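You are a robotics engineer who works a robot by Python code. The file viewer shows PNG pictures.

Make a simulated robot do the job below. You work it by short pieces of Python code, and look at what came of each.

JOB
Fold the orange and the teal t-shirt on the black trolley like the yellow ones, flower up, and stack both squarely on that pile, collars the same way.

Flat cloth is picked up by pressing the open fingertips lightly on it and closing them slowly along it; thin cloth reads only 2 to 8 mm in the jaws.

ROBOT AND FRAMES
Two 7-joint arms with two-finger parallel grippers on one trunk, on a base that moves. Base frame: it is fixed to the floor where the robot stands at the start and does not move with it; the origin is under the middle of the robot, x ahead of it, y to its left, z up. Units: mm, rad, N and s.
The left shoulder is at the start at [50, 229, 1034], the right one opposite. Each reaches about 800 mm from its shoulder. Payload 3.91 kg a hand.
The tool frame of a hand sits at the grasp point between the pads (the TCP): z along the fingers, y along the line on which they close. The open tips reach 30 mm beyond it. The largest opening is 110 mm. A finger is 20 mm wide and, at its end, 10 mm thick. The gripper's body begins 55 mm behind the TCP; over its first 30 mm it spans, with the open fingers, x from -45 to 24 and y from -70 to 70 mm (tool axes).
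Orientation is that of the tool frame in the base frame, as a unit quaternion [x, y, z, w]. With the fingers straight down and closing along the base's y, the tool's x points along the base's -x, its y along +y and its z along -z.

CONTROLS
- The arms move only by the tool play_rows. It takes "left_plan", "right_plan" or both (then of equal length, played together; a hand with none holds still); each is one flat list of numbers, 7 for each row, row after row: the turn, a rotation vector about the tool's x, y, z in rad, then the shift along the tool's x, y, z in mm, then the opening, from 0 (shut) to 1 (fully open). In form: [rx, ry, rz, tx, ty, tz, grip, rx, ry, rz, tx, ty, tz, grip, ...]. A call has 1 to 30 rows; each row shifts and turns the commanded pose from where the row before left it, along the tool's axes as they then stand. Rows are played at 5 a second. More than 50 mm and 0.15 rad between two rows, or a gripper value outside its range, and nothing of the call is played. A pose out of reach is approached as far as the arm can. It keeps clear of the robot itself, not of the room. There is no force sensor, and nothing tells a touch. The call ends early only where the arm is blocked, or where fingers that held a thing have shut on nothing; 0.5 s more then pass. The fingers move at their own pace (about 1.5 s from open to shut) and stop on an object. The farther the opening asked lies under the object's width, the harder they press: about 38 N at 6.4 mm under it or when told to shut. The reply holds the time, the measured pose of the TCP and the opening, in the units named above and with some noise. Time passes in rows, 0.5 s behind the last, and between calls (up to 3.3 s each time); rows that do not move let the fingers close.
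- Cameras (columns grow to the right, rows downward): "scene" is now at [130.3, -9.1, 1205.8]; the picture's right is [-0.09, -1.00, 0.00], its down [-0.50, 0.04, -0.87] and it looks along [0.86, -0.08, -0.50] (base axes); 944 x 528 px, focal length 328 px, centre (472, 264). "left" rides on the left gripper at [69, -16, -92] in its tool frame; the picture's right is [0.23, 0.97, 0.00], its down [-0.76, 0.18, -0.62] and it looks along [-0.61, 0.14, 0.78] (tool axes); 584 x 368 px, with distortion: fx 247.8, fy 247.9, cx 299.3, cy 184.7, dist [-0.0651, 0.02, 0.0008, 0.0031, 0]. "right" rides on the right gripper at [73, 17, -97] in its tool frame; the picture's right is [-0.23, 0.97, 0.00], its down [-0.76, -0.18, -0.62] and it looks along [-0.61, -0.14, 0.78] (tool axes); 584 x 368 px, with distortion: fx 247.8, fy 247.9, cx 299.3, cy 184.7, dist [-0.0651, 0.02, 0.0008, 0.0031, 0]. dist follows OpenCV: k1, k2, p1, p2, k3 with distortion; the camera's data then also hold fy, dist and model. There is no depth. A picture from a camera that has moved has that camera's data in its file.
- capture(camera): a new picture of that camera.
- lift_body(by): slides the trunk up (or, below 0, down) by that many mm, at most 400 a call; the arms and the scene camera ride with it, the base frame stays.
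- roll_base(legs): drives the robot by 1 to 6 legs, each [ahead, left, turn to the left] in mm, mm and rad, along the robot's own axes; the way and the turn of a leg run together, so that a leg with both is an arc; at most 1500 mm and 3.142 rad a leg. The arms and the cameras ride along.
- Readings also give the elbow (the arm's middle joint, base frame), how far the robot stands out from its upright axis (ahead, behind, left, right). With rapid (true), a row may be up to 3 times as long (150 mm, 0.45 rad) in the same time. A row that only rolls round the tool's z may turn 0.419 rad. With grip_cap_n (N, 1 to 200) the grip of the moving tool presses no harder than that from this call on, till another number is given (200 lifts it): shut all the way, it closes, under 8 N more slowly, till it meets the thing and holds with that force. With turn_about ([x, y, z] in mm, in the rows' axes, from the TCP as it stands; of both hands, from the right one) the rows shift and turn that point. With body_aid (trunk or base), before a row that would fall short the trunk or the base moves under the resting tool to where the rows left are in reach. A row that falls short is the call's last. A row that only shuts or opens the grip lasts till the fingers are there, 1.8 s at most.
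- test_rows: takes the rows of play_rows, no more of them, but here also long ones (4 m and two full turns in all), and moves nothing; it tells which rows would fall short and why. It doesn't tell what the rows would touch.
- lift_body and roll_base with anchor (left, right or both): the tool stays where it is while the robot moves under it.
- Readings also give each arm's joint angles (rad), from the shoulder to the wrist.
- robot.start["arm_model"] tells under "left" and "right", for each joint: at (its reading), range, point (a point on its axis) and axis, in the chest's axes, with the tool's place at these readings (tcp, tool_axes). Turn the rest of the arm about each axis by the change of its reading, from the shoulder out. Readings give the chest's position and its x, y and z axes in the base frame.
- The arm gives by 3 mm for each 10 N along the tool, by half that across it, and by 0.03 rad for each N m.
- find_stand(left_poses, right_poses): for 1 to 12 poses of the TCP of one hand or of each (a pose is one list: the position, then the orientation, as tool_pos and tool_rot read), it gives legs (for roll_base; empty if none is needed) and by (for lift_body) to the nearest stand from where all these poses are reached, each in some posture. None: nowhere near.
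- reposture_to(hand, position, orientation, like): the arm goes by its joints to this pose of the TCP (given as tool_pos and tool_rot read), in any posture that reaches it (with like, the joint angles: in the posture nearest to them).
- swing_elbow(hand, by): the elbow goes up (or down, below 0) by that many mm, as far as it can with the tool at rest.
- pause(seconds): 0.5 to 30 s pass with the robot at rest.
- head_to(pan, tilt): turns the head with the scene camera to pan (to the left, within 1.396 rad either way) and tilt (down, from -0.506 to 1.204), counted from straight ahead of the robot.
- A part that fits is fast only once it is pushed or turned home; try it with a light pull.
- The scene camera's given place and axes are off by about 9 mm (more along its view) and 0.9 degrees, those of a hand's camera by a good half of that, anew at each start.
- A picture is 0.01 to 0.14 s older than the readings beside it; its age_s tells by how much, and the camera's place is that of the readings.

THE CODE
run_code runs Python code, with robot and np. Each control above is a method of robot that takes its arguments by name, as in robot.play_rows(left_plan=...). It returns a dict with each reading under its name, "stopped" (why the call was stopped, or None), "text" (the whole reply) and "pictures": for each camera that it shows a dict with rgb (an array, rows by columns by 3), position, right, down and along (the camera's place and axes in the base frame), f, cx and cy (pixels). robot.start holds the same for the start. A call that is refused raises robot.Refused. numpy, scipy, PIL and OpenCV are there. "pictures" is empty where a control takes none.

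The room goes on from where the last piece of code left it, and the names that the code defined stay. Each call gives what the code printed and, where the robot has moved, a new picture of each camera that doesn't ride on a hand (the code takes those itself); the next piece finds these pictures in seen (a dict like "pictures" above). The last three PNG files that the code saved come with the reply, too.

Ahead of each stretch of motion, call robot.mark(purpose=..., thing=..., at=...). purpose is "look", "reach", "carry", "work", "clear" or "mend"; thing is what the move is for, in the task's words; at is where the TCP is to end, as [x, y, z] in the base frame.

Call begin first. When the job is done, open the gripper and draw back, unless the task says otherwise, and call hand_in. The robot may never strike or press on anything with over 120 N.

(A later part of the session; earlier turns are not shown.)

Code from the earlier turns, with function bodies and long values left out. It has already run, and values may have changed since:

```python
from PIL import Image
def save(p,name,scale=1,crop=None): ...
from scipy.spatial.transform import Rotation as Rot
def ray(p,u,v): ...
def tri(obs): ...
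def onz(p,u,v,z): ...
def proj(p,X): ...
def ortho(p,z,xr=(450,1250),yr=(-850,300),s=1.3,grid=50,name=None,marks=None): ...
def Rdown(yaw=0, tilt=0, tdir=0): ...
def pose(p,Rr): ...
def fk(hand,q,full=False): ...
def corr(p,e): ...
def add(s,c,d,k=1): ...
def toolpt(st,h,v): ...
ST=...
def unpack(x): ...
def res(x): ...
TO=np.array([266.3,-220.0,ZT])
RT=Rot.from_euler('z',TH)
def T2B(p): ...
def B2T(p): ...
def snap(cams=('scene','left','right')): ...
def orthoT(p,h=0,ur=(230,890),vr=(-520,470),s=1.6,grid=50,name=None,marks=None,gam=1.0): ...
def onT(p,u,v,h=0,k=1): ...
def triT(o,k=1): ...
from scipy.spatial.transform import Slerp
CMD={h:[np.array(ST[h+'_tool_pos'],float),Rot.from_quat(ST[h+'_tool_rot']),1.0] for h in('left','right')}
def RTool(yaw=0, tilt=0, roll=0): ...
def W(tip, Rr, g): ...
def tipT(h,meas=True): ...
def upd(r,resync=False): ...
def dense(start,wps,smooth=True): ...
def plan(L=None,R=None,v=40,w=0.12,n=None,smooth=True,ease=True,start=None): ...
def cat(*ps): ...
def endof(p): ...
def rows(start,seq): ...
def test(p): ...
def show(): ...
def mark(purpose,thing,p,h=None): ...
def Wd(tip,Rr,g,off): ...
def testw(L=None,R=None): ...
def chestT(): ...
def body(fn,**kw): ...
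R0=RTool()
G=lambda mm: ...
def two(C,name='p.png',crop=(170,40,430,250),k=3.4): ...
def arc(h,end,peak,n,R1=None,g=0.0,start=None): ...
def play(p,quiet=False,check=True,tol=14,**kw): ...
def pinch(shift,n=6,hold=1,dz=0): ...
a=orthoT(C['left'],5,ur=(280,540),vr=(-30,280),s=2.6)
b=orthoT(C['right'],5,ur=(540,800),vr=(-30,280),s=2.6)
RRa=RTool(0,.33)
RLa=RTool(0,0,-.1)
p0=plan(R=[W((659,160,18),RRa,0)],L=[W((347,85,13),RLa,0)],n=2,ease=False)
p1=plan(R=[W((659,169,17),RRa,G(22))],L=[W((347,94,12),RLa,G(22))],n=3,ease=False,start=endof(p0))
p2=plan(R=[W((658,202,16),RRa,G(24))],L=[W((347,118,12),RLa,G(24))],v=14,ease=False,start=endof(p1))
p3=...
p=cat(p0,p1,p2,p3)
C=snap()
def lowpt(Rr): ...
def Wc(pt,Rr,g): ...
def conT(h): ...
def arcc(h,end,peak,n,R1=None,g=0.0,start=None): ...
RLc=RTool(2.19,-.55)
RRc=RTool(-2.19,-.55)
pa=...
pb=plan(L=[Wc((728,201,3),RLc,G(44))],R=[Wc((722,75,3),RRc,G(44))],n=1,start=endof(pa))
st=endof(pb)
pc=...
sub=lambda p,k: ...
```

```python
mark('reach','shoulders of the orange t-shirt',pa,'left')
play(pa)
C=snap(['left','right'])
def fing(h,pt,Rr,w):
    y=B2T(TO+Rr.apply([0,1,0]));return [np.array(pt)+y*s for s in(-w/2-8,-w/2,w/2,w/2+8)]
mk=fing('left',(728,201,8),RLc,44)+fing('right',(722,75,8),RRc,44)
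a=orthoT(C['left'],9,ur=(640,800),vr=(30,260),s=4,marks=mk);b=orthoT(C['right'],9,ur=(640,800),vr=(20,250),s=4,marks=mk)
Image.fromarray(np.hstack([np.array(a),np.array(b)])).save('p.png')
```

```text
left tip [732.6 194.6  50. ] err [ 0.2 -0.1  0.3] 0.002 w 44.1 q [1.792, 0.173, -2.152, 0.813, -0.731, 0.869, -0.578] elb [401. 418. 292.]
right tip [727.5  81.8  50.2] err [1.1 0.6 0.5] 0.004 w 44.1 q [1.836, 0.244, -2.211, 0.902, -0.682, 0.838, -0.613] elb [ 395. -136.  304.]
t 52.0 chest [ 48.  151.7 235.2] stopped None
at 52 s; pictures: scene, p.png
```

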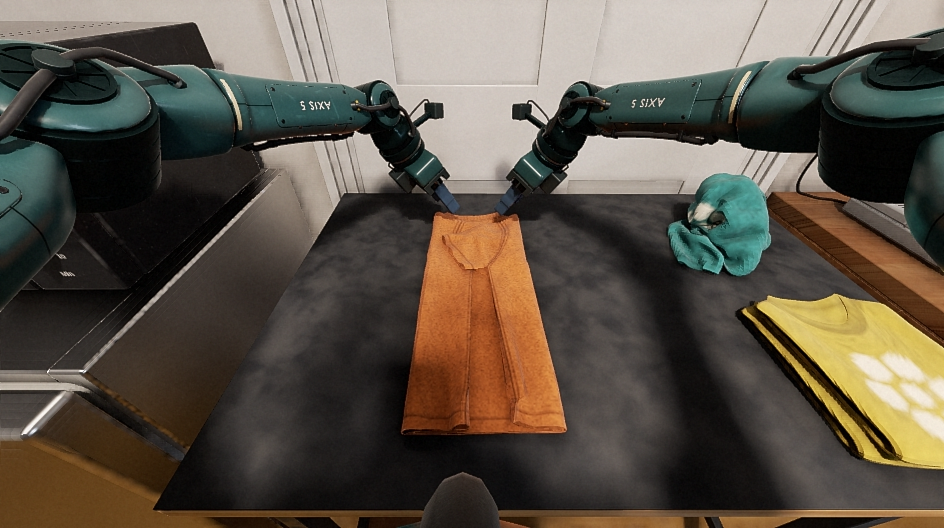

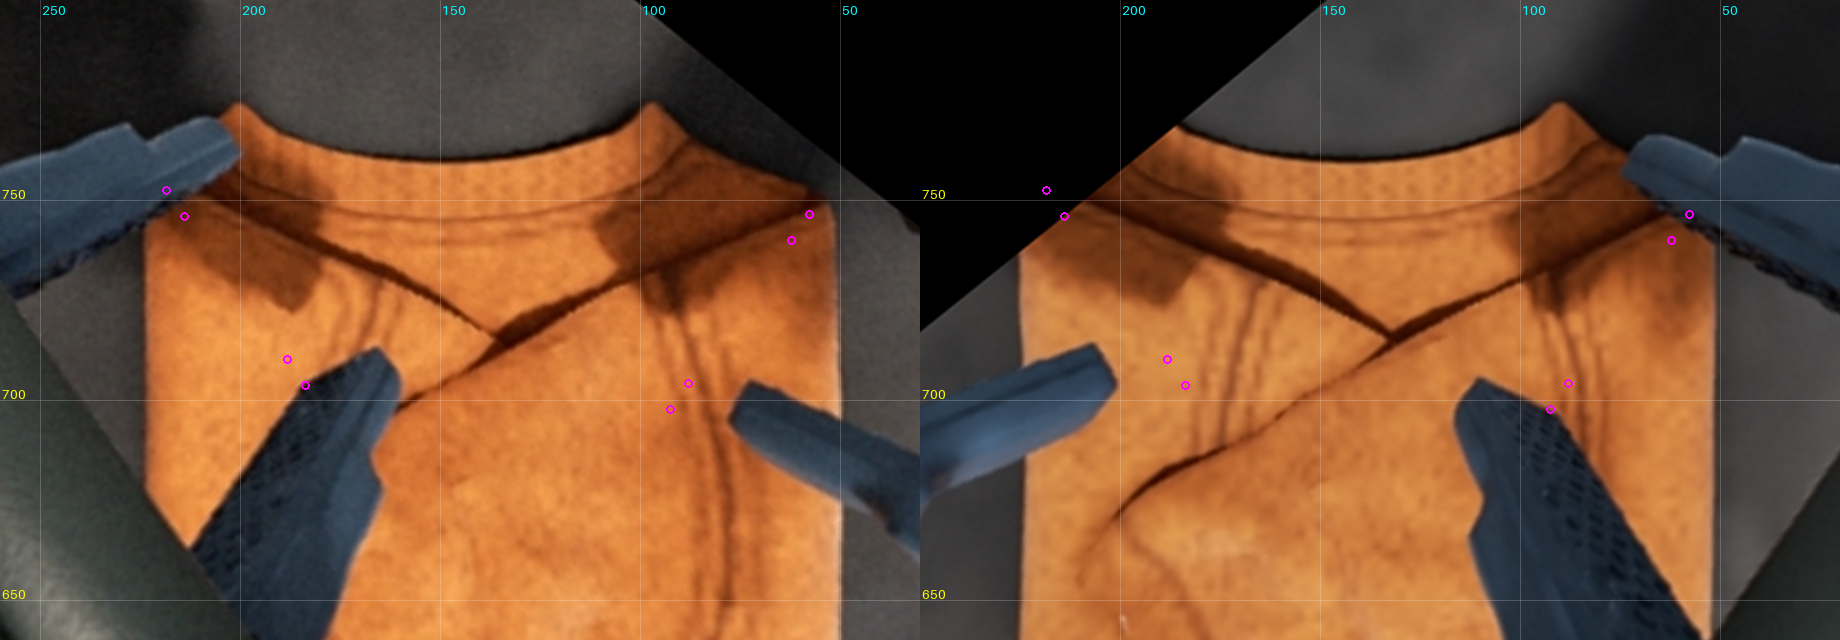

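```python
p=plan(L=[Wc((724,202,1),RLc,G(44))],R=[Wc((719,74,1),RRc,G(44))],v=14)
play(p);print(conT('left'),conT('right'))
p=pinch({'left':(-7,-5),'right':(-7,5)},n=7,hold=2)
mark('work','fold the orange t-shirt in half',p,'left')
play(p);print(conT('left'),conT('right'))
C=snap(['left','right']);two(C,'q.png')
```

```text
left tip [729.2 194.4  12.1] err [ 0.6 -1.3  6.3] 0.009 w 44.1 q [1.747, 0.173, -2.201, 0.84, -0.703, 0.78, -0.604] elb [403. 418. 277.]
right tip [724.6  80.7  11.5] err [1.  0.4 5.7] 0.008 w 44.1 q [1.772, 0.253, -2.217, 0.918, -0.703, 0.763, -0.627] elb [ 398. -139.  284.]
t 53.3 chest [ 46.8 151.7 234.7] stopped None
[724.8 200.6   7.4] [720.2  74.5   6.8]
left tip [722.8 189.8  11.7] err [ 1.1 -0.9  4.8] 0.009 w 4.9 q [1.772, 0.182, -2.218, 0.902, -0.717, 0.744, -0.559] elb [402. 422. 284.]
right tip [718.   86.   11.5] err [1.5 0.8 4.7] 0.004 w 6.5 q [1.791, 0.257, -2.229, 0.965, -0.716, 0.742, -0.59] elb [ 398. -140.  289.]
t 55.1 chest [ 47.3 151.8 234.3] stopped None
[718.4 196.1   7. ] [713.6  79.7   6.8]
at 55 s; pictures: scene, q.png
```

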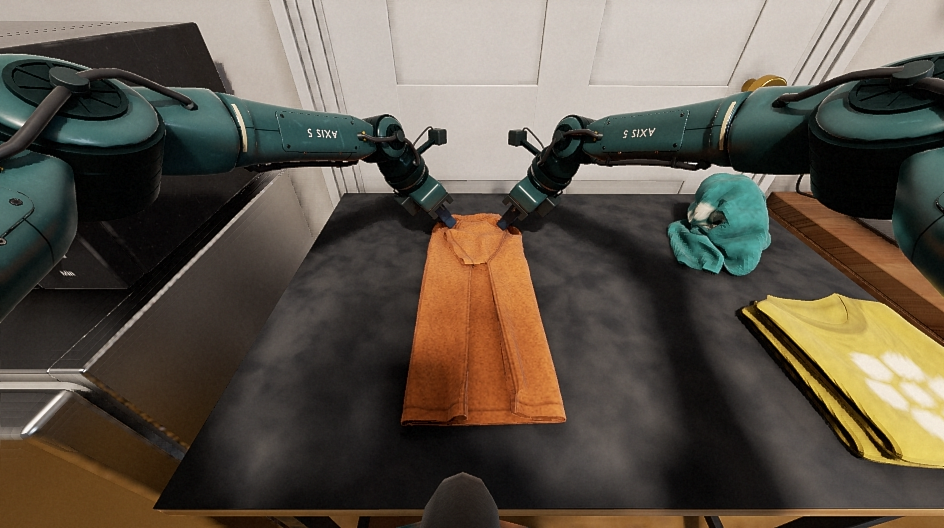

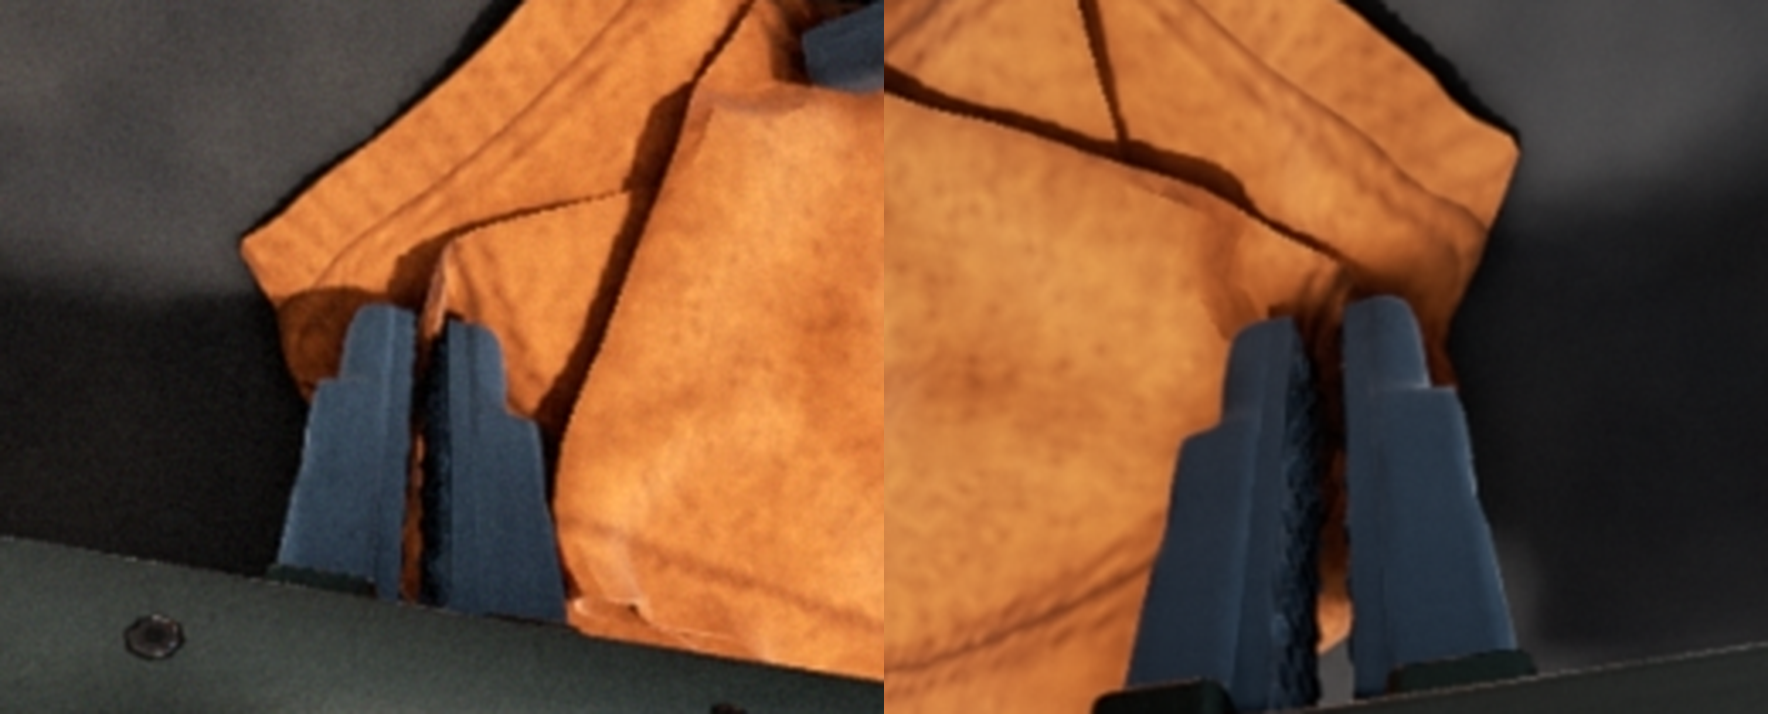

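```python
pc={'left':arcc('left',(406,198,22),142,16,RTool(1.1,-.45)),'right':arcc('right',(409,76,22),142,16,RTool(-1.1,-.45))}
p={h:s[:13] for h,s in pc.items()};prest={h:s[13:] for h,s in pc.items()}
mark('work','fold the orange t-shirt in half',pc,'left')
play(p);print(conT('left'),conT('right'))
C=snap();save(C['left'],'l.png',2);save(C['right'],'r.png',2);save(C['scene'],'s.png',4,(330,250,650,480))
```

```text
left tip [424.3 189.6  90.3] err [ 0.2 -0.7  0.6] 0.003 w 4.6 q [2.15, 0.592, -2.091, 1.95, -0.796, 0.939, -0.925] elb [326. 539. 373.]
right tip [427.8  83.7  90.9] err [ 1.2 -0.1  1.3] 0.003 w 3.4 q [2.147, 0.689, -2.093, 1.965, -0.822, 0.997, -0.963] elb [ 314. -260.  363.]
t 58.3 chest [ 48.2 151.6 234.7] stopped None
[427.  197.2  86.2] [430.5  76.1  86.9]
at 58 s; pictures: scene, l.png, r.png, s.png
```

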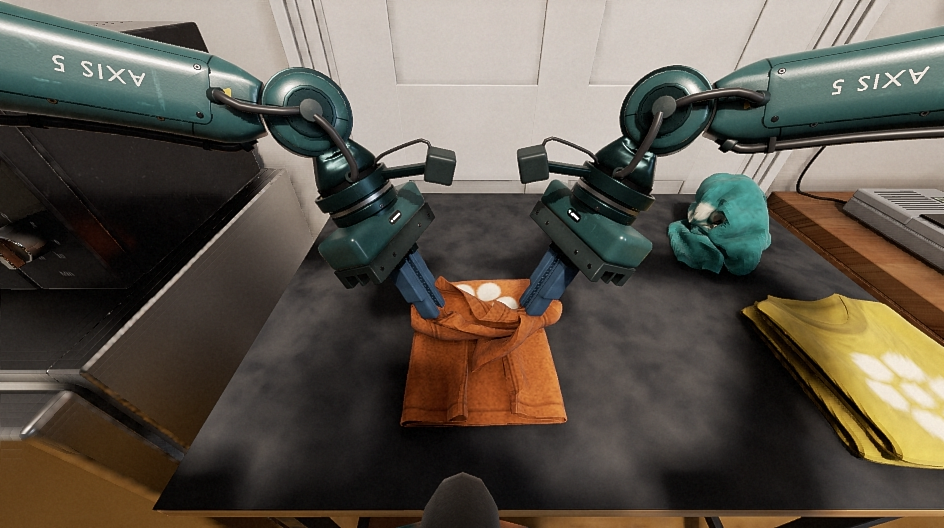

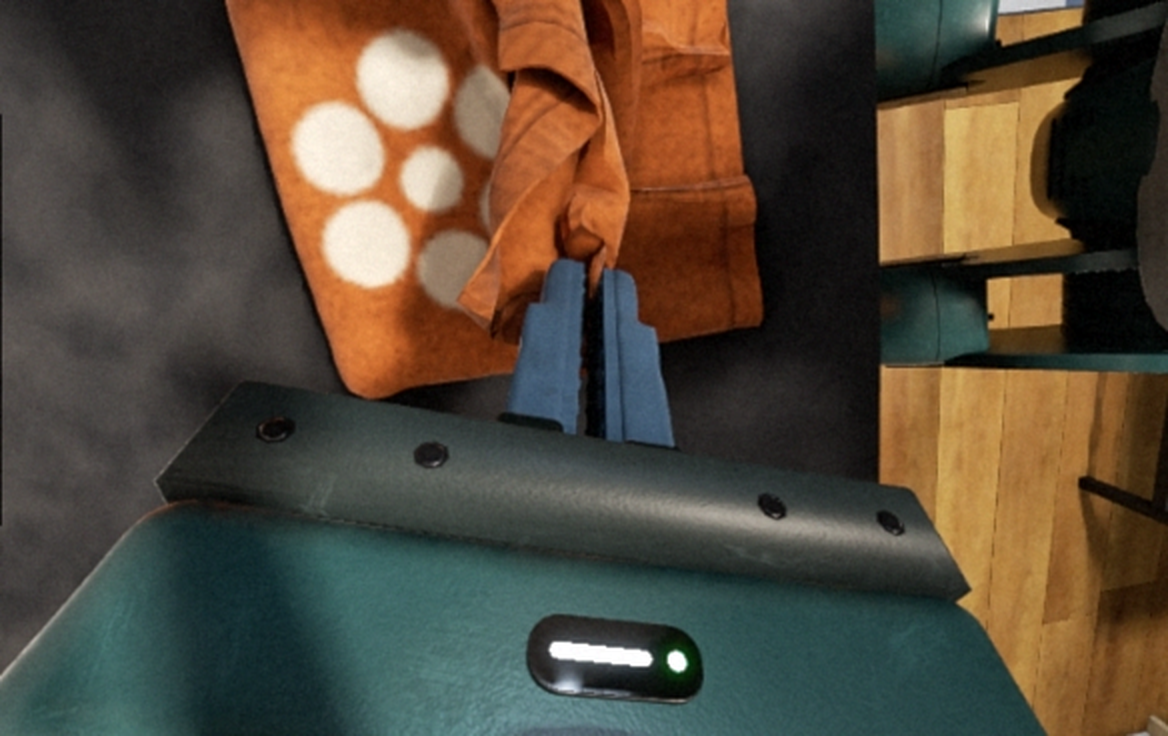

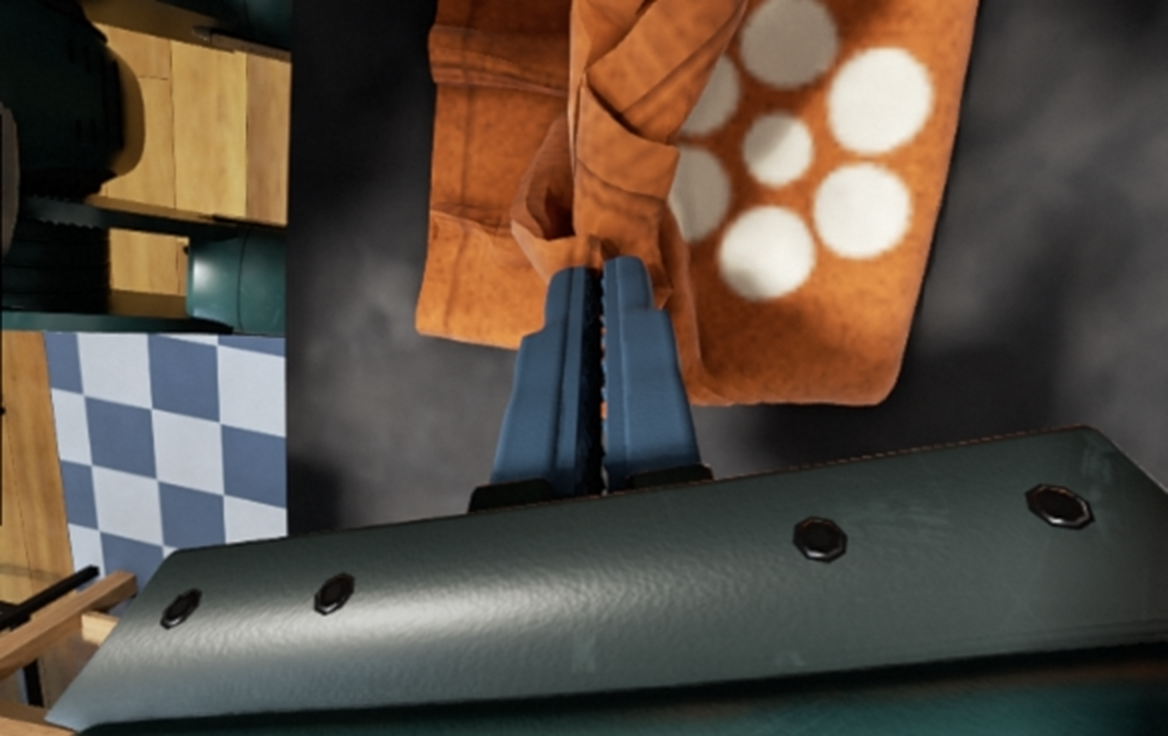

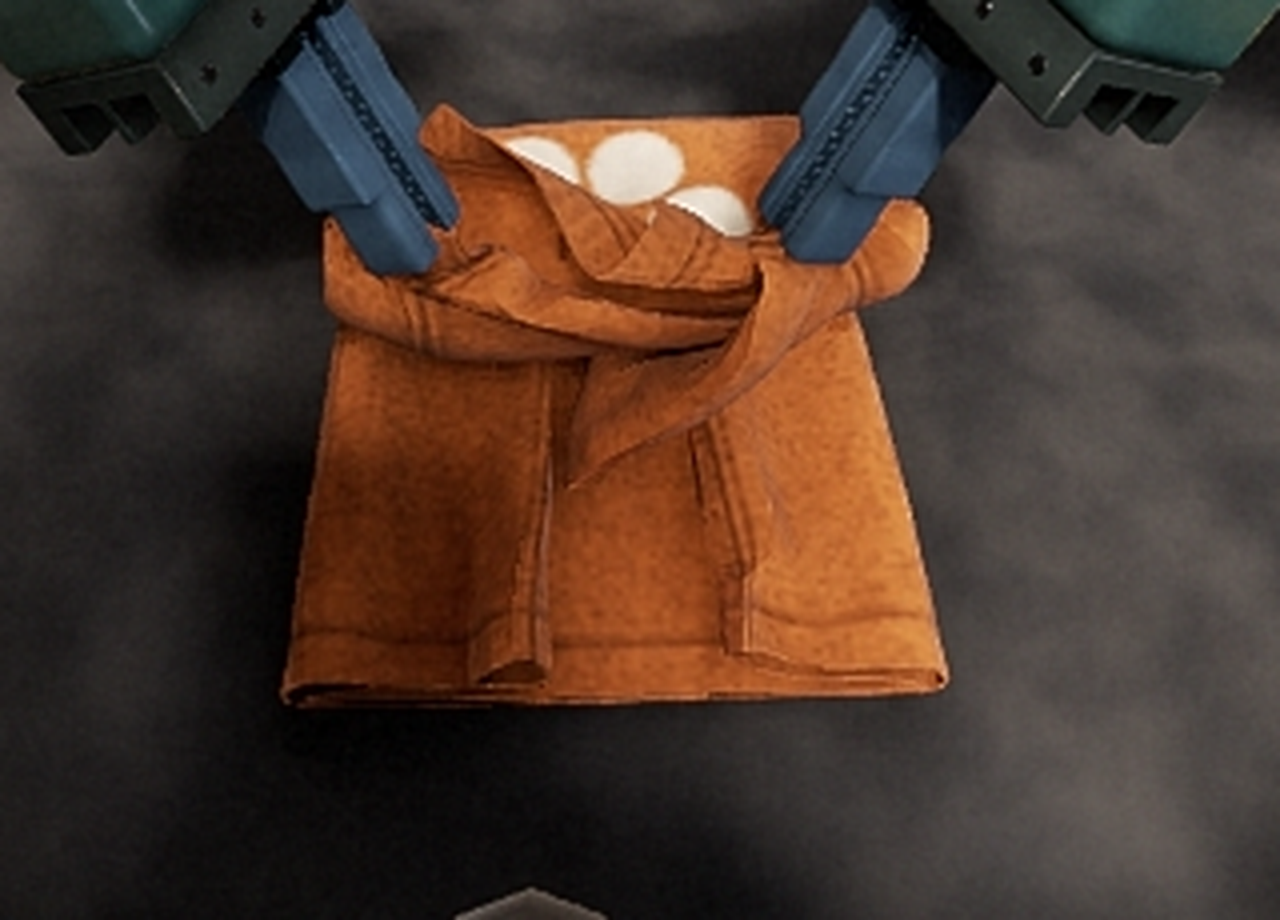

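```python
a=orthoT(C['left'],10,ur=(290,610),vr=(10,270),s=3);b=orthoT(C['right'],10,ur=(290,610),vr=(10,270),s=3)
Image.fromarray(np.hstack([np.array(a),np.array(b)])).save('p.png')
print('left collar tip',triT([(C['left'],458/2,299/2),(C['scene'],330+440/4,250+105/4)]))
print('flower centre',triT([(C['left'],432,178),(C['right'],778,150)],2))
print('far petal',triT([(C['left'],337,147),(C['right'],881,100)],2))
```

```text
left collar tip (array([462. , 185.3, 107.8]), [0.9, 0.9])
flower centre (array([477.9, 138.9,  33.1]), [0.8, 0.8])
far petal (array([488. , 138.8,  97.2]), [1.1, 1.1])
at 58 s; pictures: p.png
```

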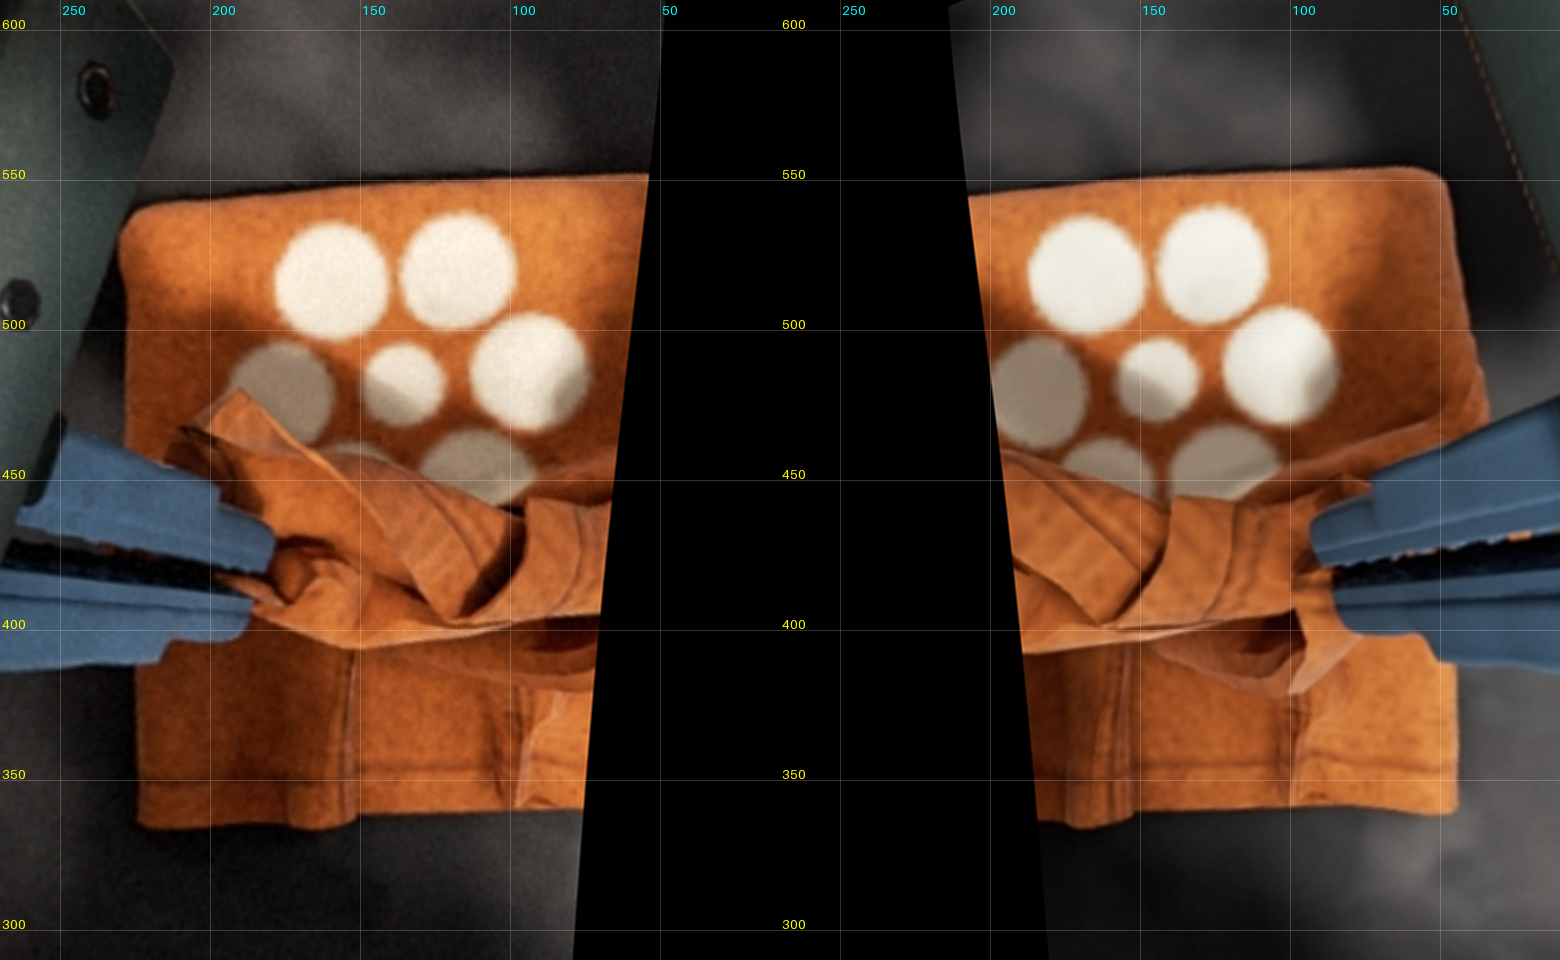

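```python
RLe=RTool(1.25,-.45,.25);RRe=RTool(-1.25,-.45,-.25)
print(B2T(TO+RLe.apply([0,0,1])),B2T(TO+RRe.apply([0,0,1])))
RLe=RTool(1.25,-.45,-.3);RRe=RTool(-1.25,-.45,.3)
print(B2T(TO+RLe.apply([0,0,1])),B2T(TO+RRe.apply([0,0,1])))
p=plan(L=[Wc((409,199,55),RTool(1.25,-.45,-.15),0),Wc((402,200,25),RLe,0)],R=[Wc((410,74,55),RTool(-1.25,-.45,.15),0),Wc((402,73,25),RRe,0)],v=22,w=.1)
p2=plan(L=[Wc((394,200,25),RLe,G(20))],R=[Wc((394,73,25),RRe,G(20))],n=3,ease=False,start=endof(p))
p=cat(p,p2)
mark('work','fold the orange t-shirt in half',p,'left')
play(p);print(conT('left'),conT('right'))
C=snap();save(C['left'],'l.png',2);save(C['right'],'r.png',2);save(C['scene'],'s.png',4,(330,250,650,480))
```

```text
[-0.368 -0.322 -0.872] [-0.368  0.322 -0.872]
[ 0.149 -0.488 -0.86 ] [ 0.149  0.488 -0.86 ]
left tip [391.4 191.5  29.5] err [ 0.  -0.7  0.6] 0.002 w 20.1 q [2.171, 0.651, -2.272, 2.344, -1.625, 0.52, -0.188] elb [316. 557. 368.]
right tip [392.8  80.5  30. ] err [ 1.4 -0.   1.2] 0.006 w 20.5 q [2.082, 0.841, -2.185, 2.368, -1.592, 0.663, -0.349] elb [ 296. -297.  331.]
t 60.5 chest [ 48.1 151.7 234.2] stopped None
[394.  199.2  25.6] [395.4  72.8  26.1]
at 62 s; pictures: scene, l.png, r.png, s.png
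```

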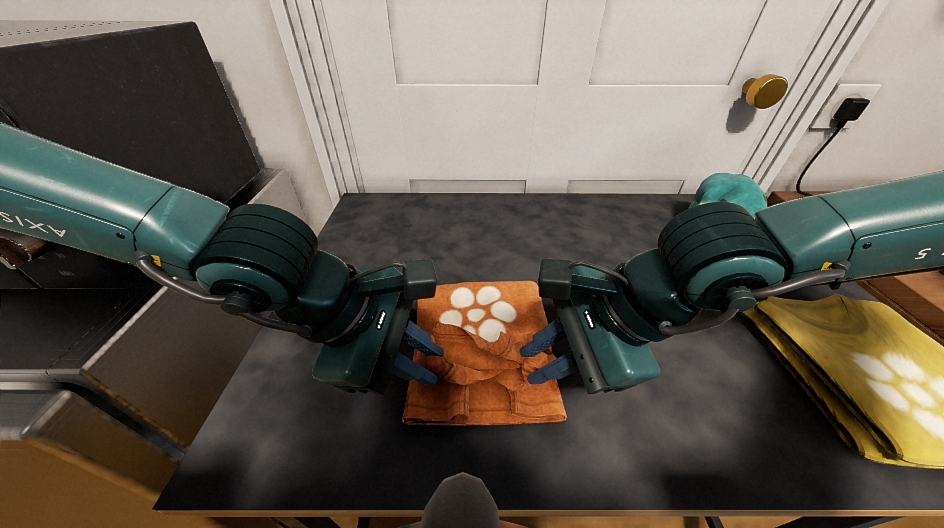

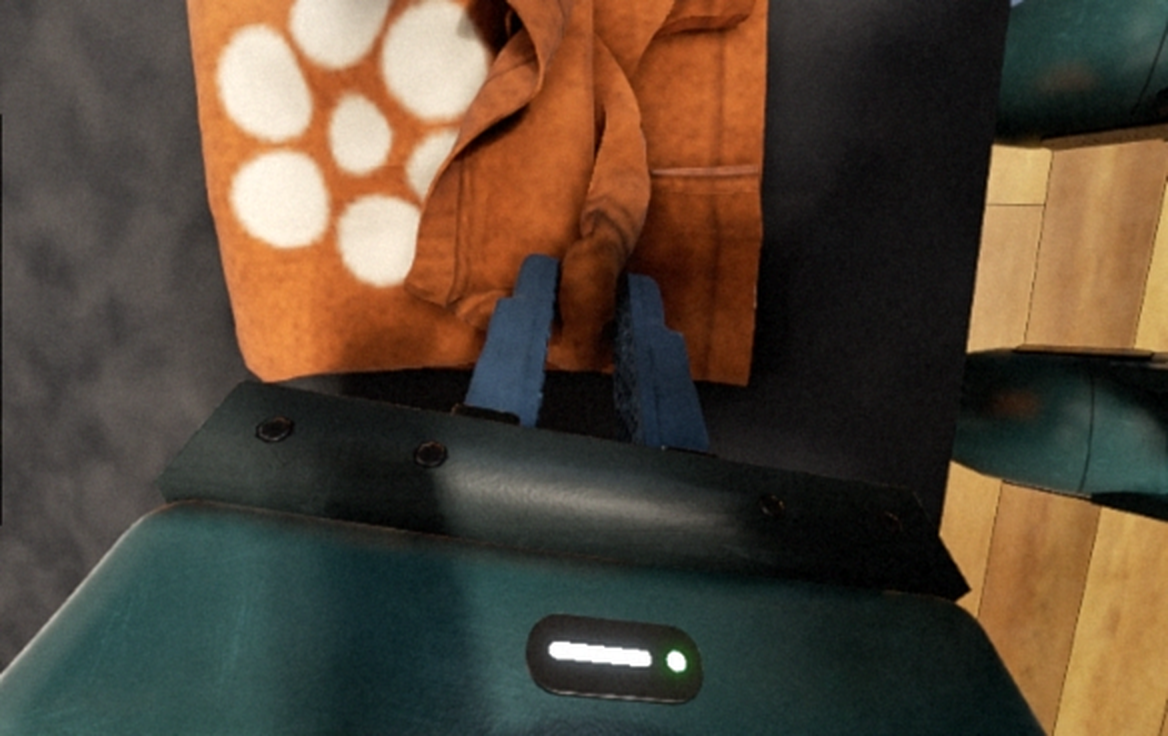

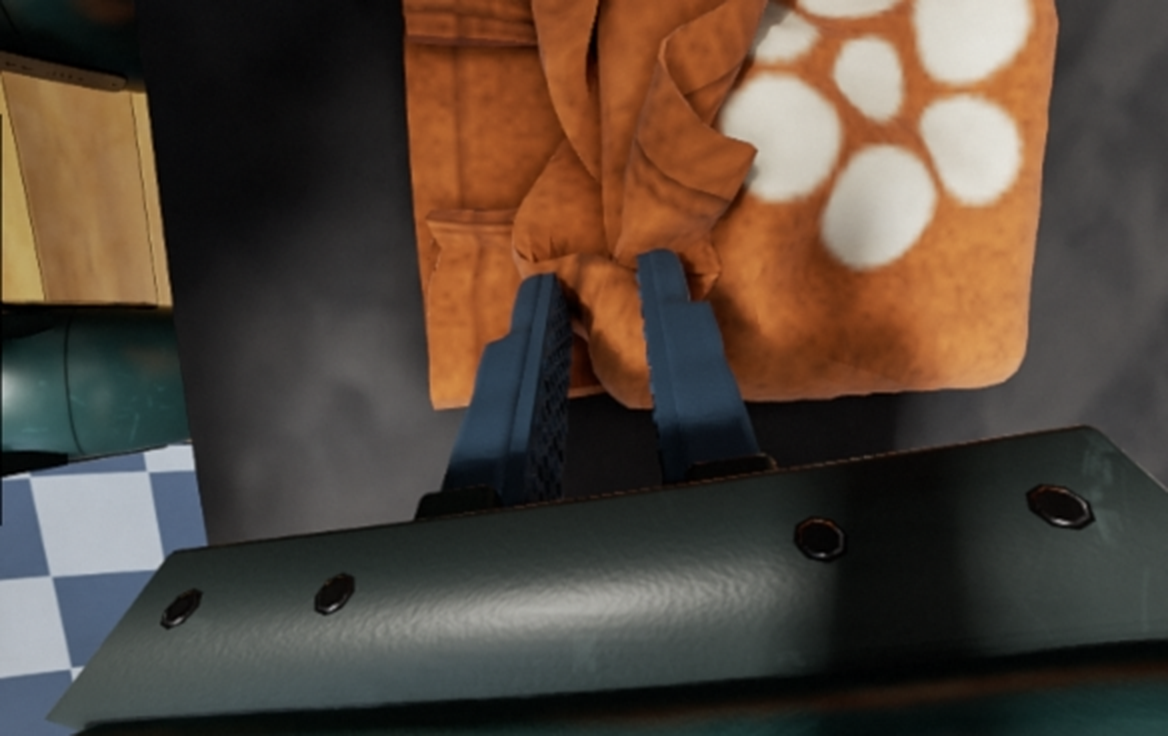

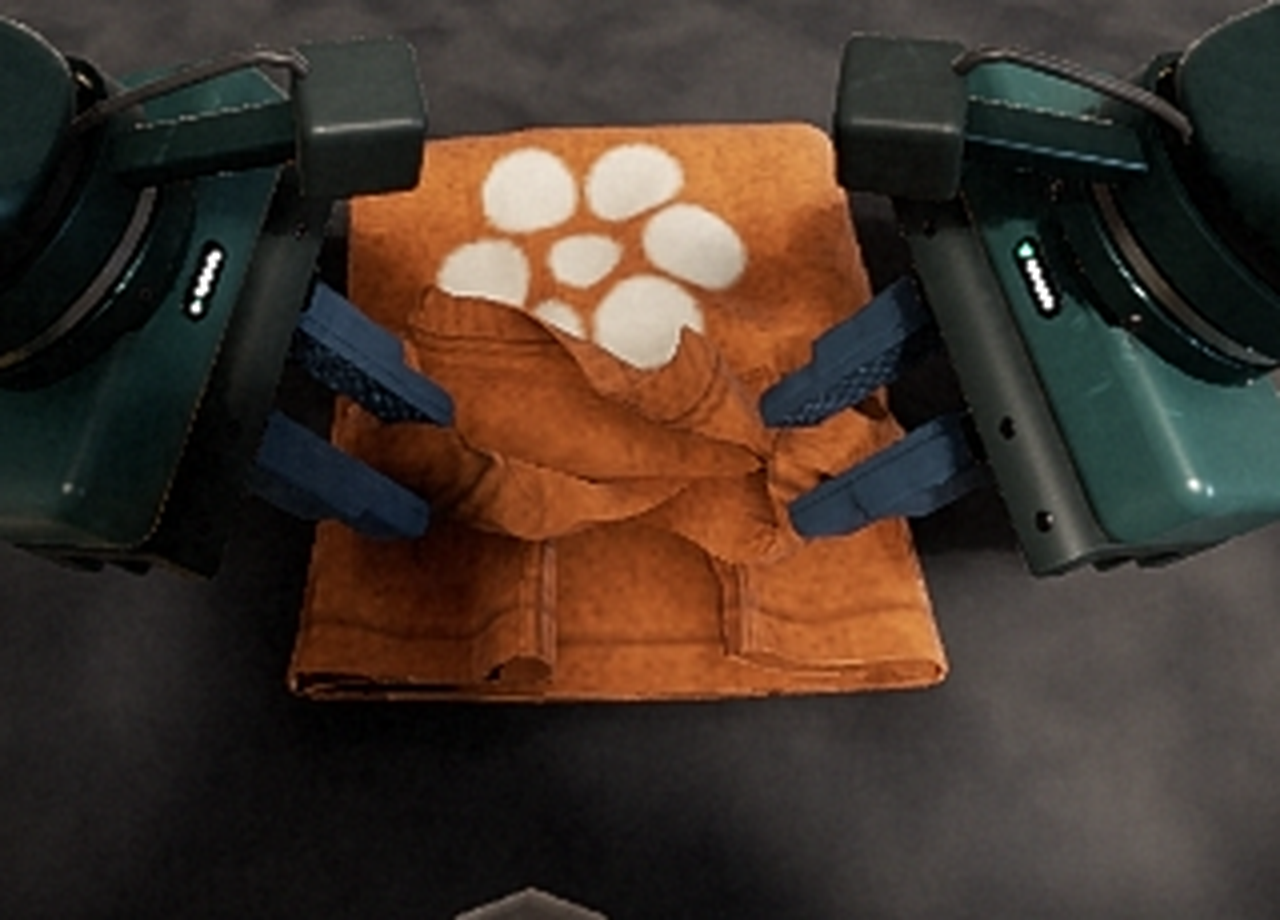

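```python
sc=lambda x,y:(C['scene'],330+x/4,250+y/4)
print('L tip',triT([(C['left'],405/2,285/2),sc(428,289)]))
print('L tip2',triT([(C['left'],452/2,308/2),sc(412,335)]))
print('R tip',triT([(C['right'],757/2,150/2),sc(688,325)]))
for nm,l,r,s in [('centre',(360,135),(868,78),(585,260)),('farL',(279,198),None,(529,190)),('midL',(381,240),None,(484,275)),('nearR',(435,60),(780,137),(648,320)),('midR',None,(878,205),(694,246))]:
    o=[sc(*s)]
    if l:o.append((C['left'],l[0]/2,l[1]/2))
    if r:o.append((C['right'],r[0]/2,r[1]/2))
    print(nm,triT(o))
```

```text
L tip (array([445. , 191.3,  45.4]), [1.3, 1.3])
L tip2 (array([437.3, 197.5,  31.2]), [0.2, 0.2])
R tip (array([426.4, 112.7,  51.1]), [0.6, 0.6])
centre (array([470.9, 141.4,  28.5]), [1.2, 0.7, 0.6])
farL (array([496.1, 161.8,  36.2]), [0.4, 0.4])
midL (array([461.3, 175.8,  32.2]), [0.4, 0.4])
nearR (array([441.2, 122. ,  34. ]), [1.0, 0.7, 0.8])
midR (array([476.7, 105.4,  29. ]), [0.3, 0.3])
at 62 s; pictures: none, as the robot has not moved
```

```python
RLt=RTool(1.5,-.55);RRt=RTool(-1.5,-.55)
p=plan(L=[Wc((398,206,55),RTool(1.35,-.5,-.2),G(30)),Wc((438,198,68),RLt,G(40)),Wc((438,197,33),RLt,G(40))],
       R=[Wc((398,72,55),RTool(-1.35,-.5,.2),G(30)),Wc((424,99,70),RRt,G(40)),Wc((424,101,35),RRt,G(40))],v=22,w=.1)
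mark('mend','collar of the orange t-shirt',p,'left')
play(p);print(conT('left'),conT('right'))
C=snap();two(C,'q.png');save(C['scene'],'s.png',4,(330,250,650,480))
```

```text
left tip [437.9 188.8  38.6] err [ 0.7 -0.4  0.8] 0.008 w 40.7 q [1.97, 0.686, -2.077, 2.021, -1.061, 0.74, -0.604] elb [333. 564. 324.]
right tip [424.5 109.   40.5] err [1.1 0.4 0.8] 0.003 w 39.9 q [1.96, 0.735, -2.047, 2.086, -1.127, 0.761, -0.543] elb [ 326. -272.  319.]
t 65.0 chest [ 48.1 151.7 235.1] stopped None
[438.4 196.5  33.9] [425.1 101.4  35.8]
at 67 s; pictures: scene, q.png, s.png
```

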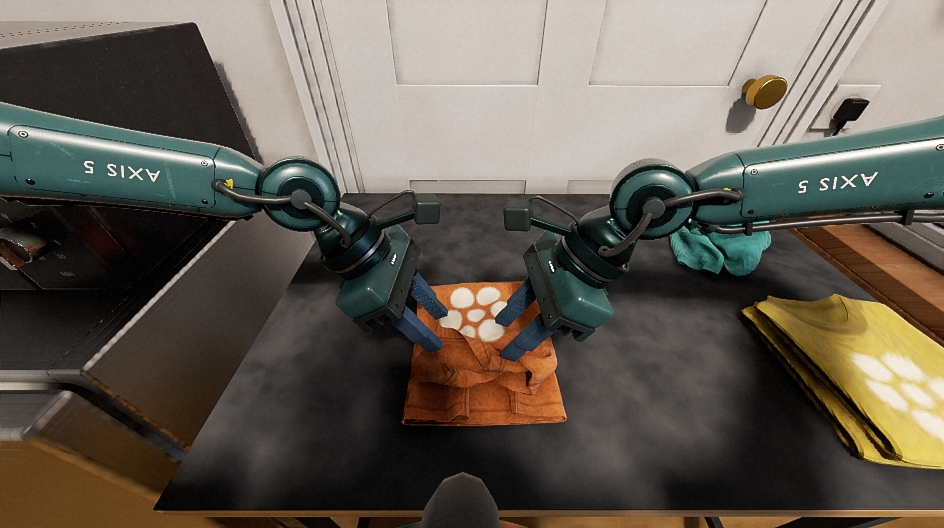

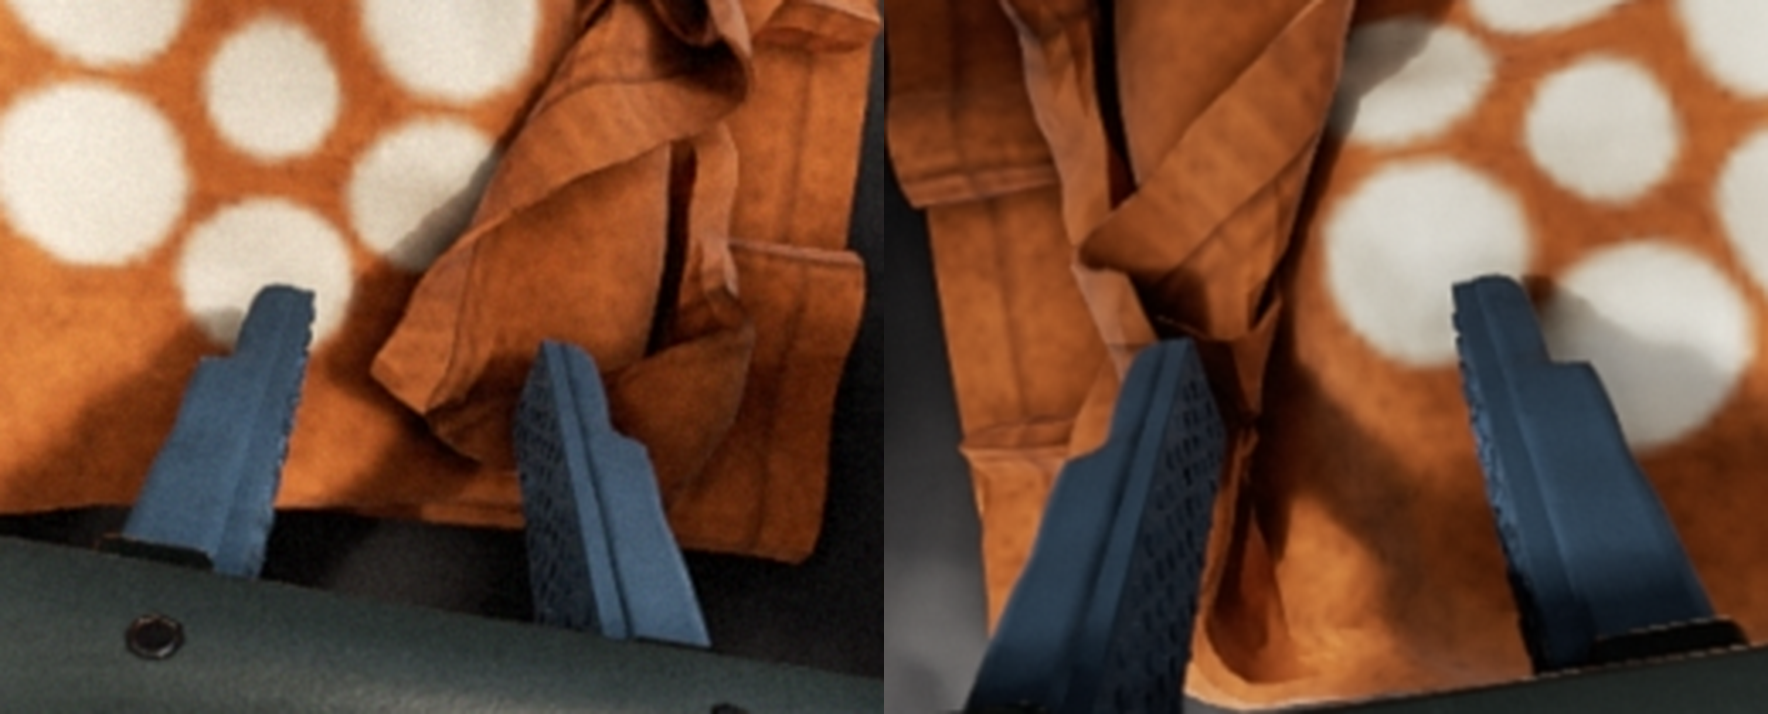

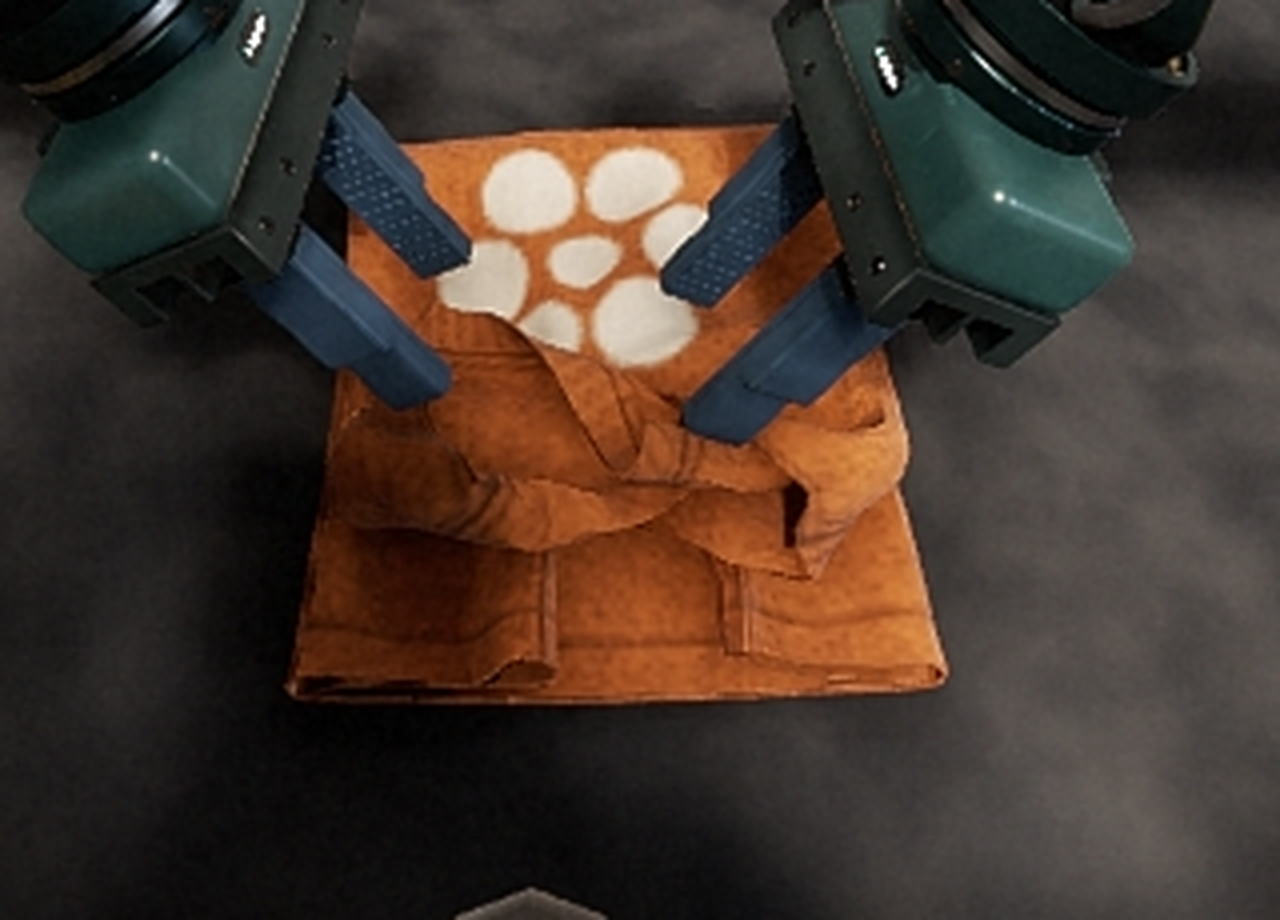

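```python
p=pinch({'left':(-8,0),'right':(-15,0)},n=6,hold=2,dz=-6)
mark('mend','collar of the orange t-shirt',p,'left')
play(p);print(conT('left'),conT('right'))
C=snap();two(C,'q.png');save(C['scene'],'s.png',4,(330,250,650,480))
```

```text
left tip [430.2 189.1  33.5] err [ 0.8 -0.2  0.8] 0.006 w 0.0 q [1.993, 0.682, -2.117, 2.053, -1.066, 0.7, -0.593] elb [331. 564. 329.]
right tip [409.5 108.   35.7] err [ 1.  -0.5  1.1] 0.003 w 0.0 q [1.97, 0.749, -2.068, 2.143, -1.169, 0.731, -0.494] elb [ 323. -275.  319.]
t 69.4 chest [ 48.1 151.6 234.8] stopped None
[430.7 196.7  28.8] [410.  100.4  31. ]
at 69 s; pictures: scene, q.png, s.png
```

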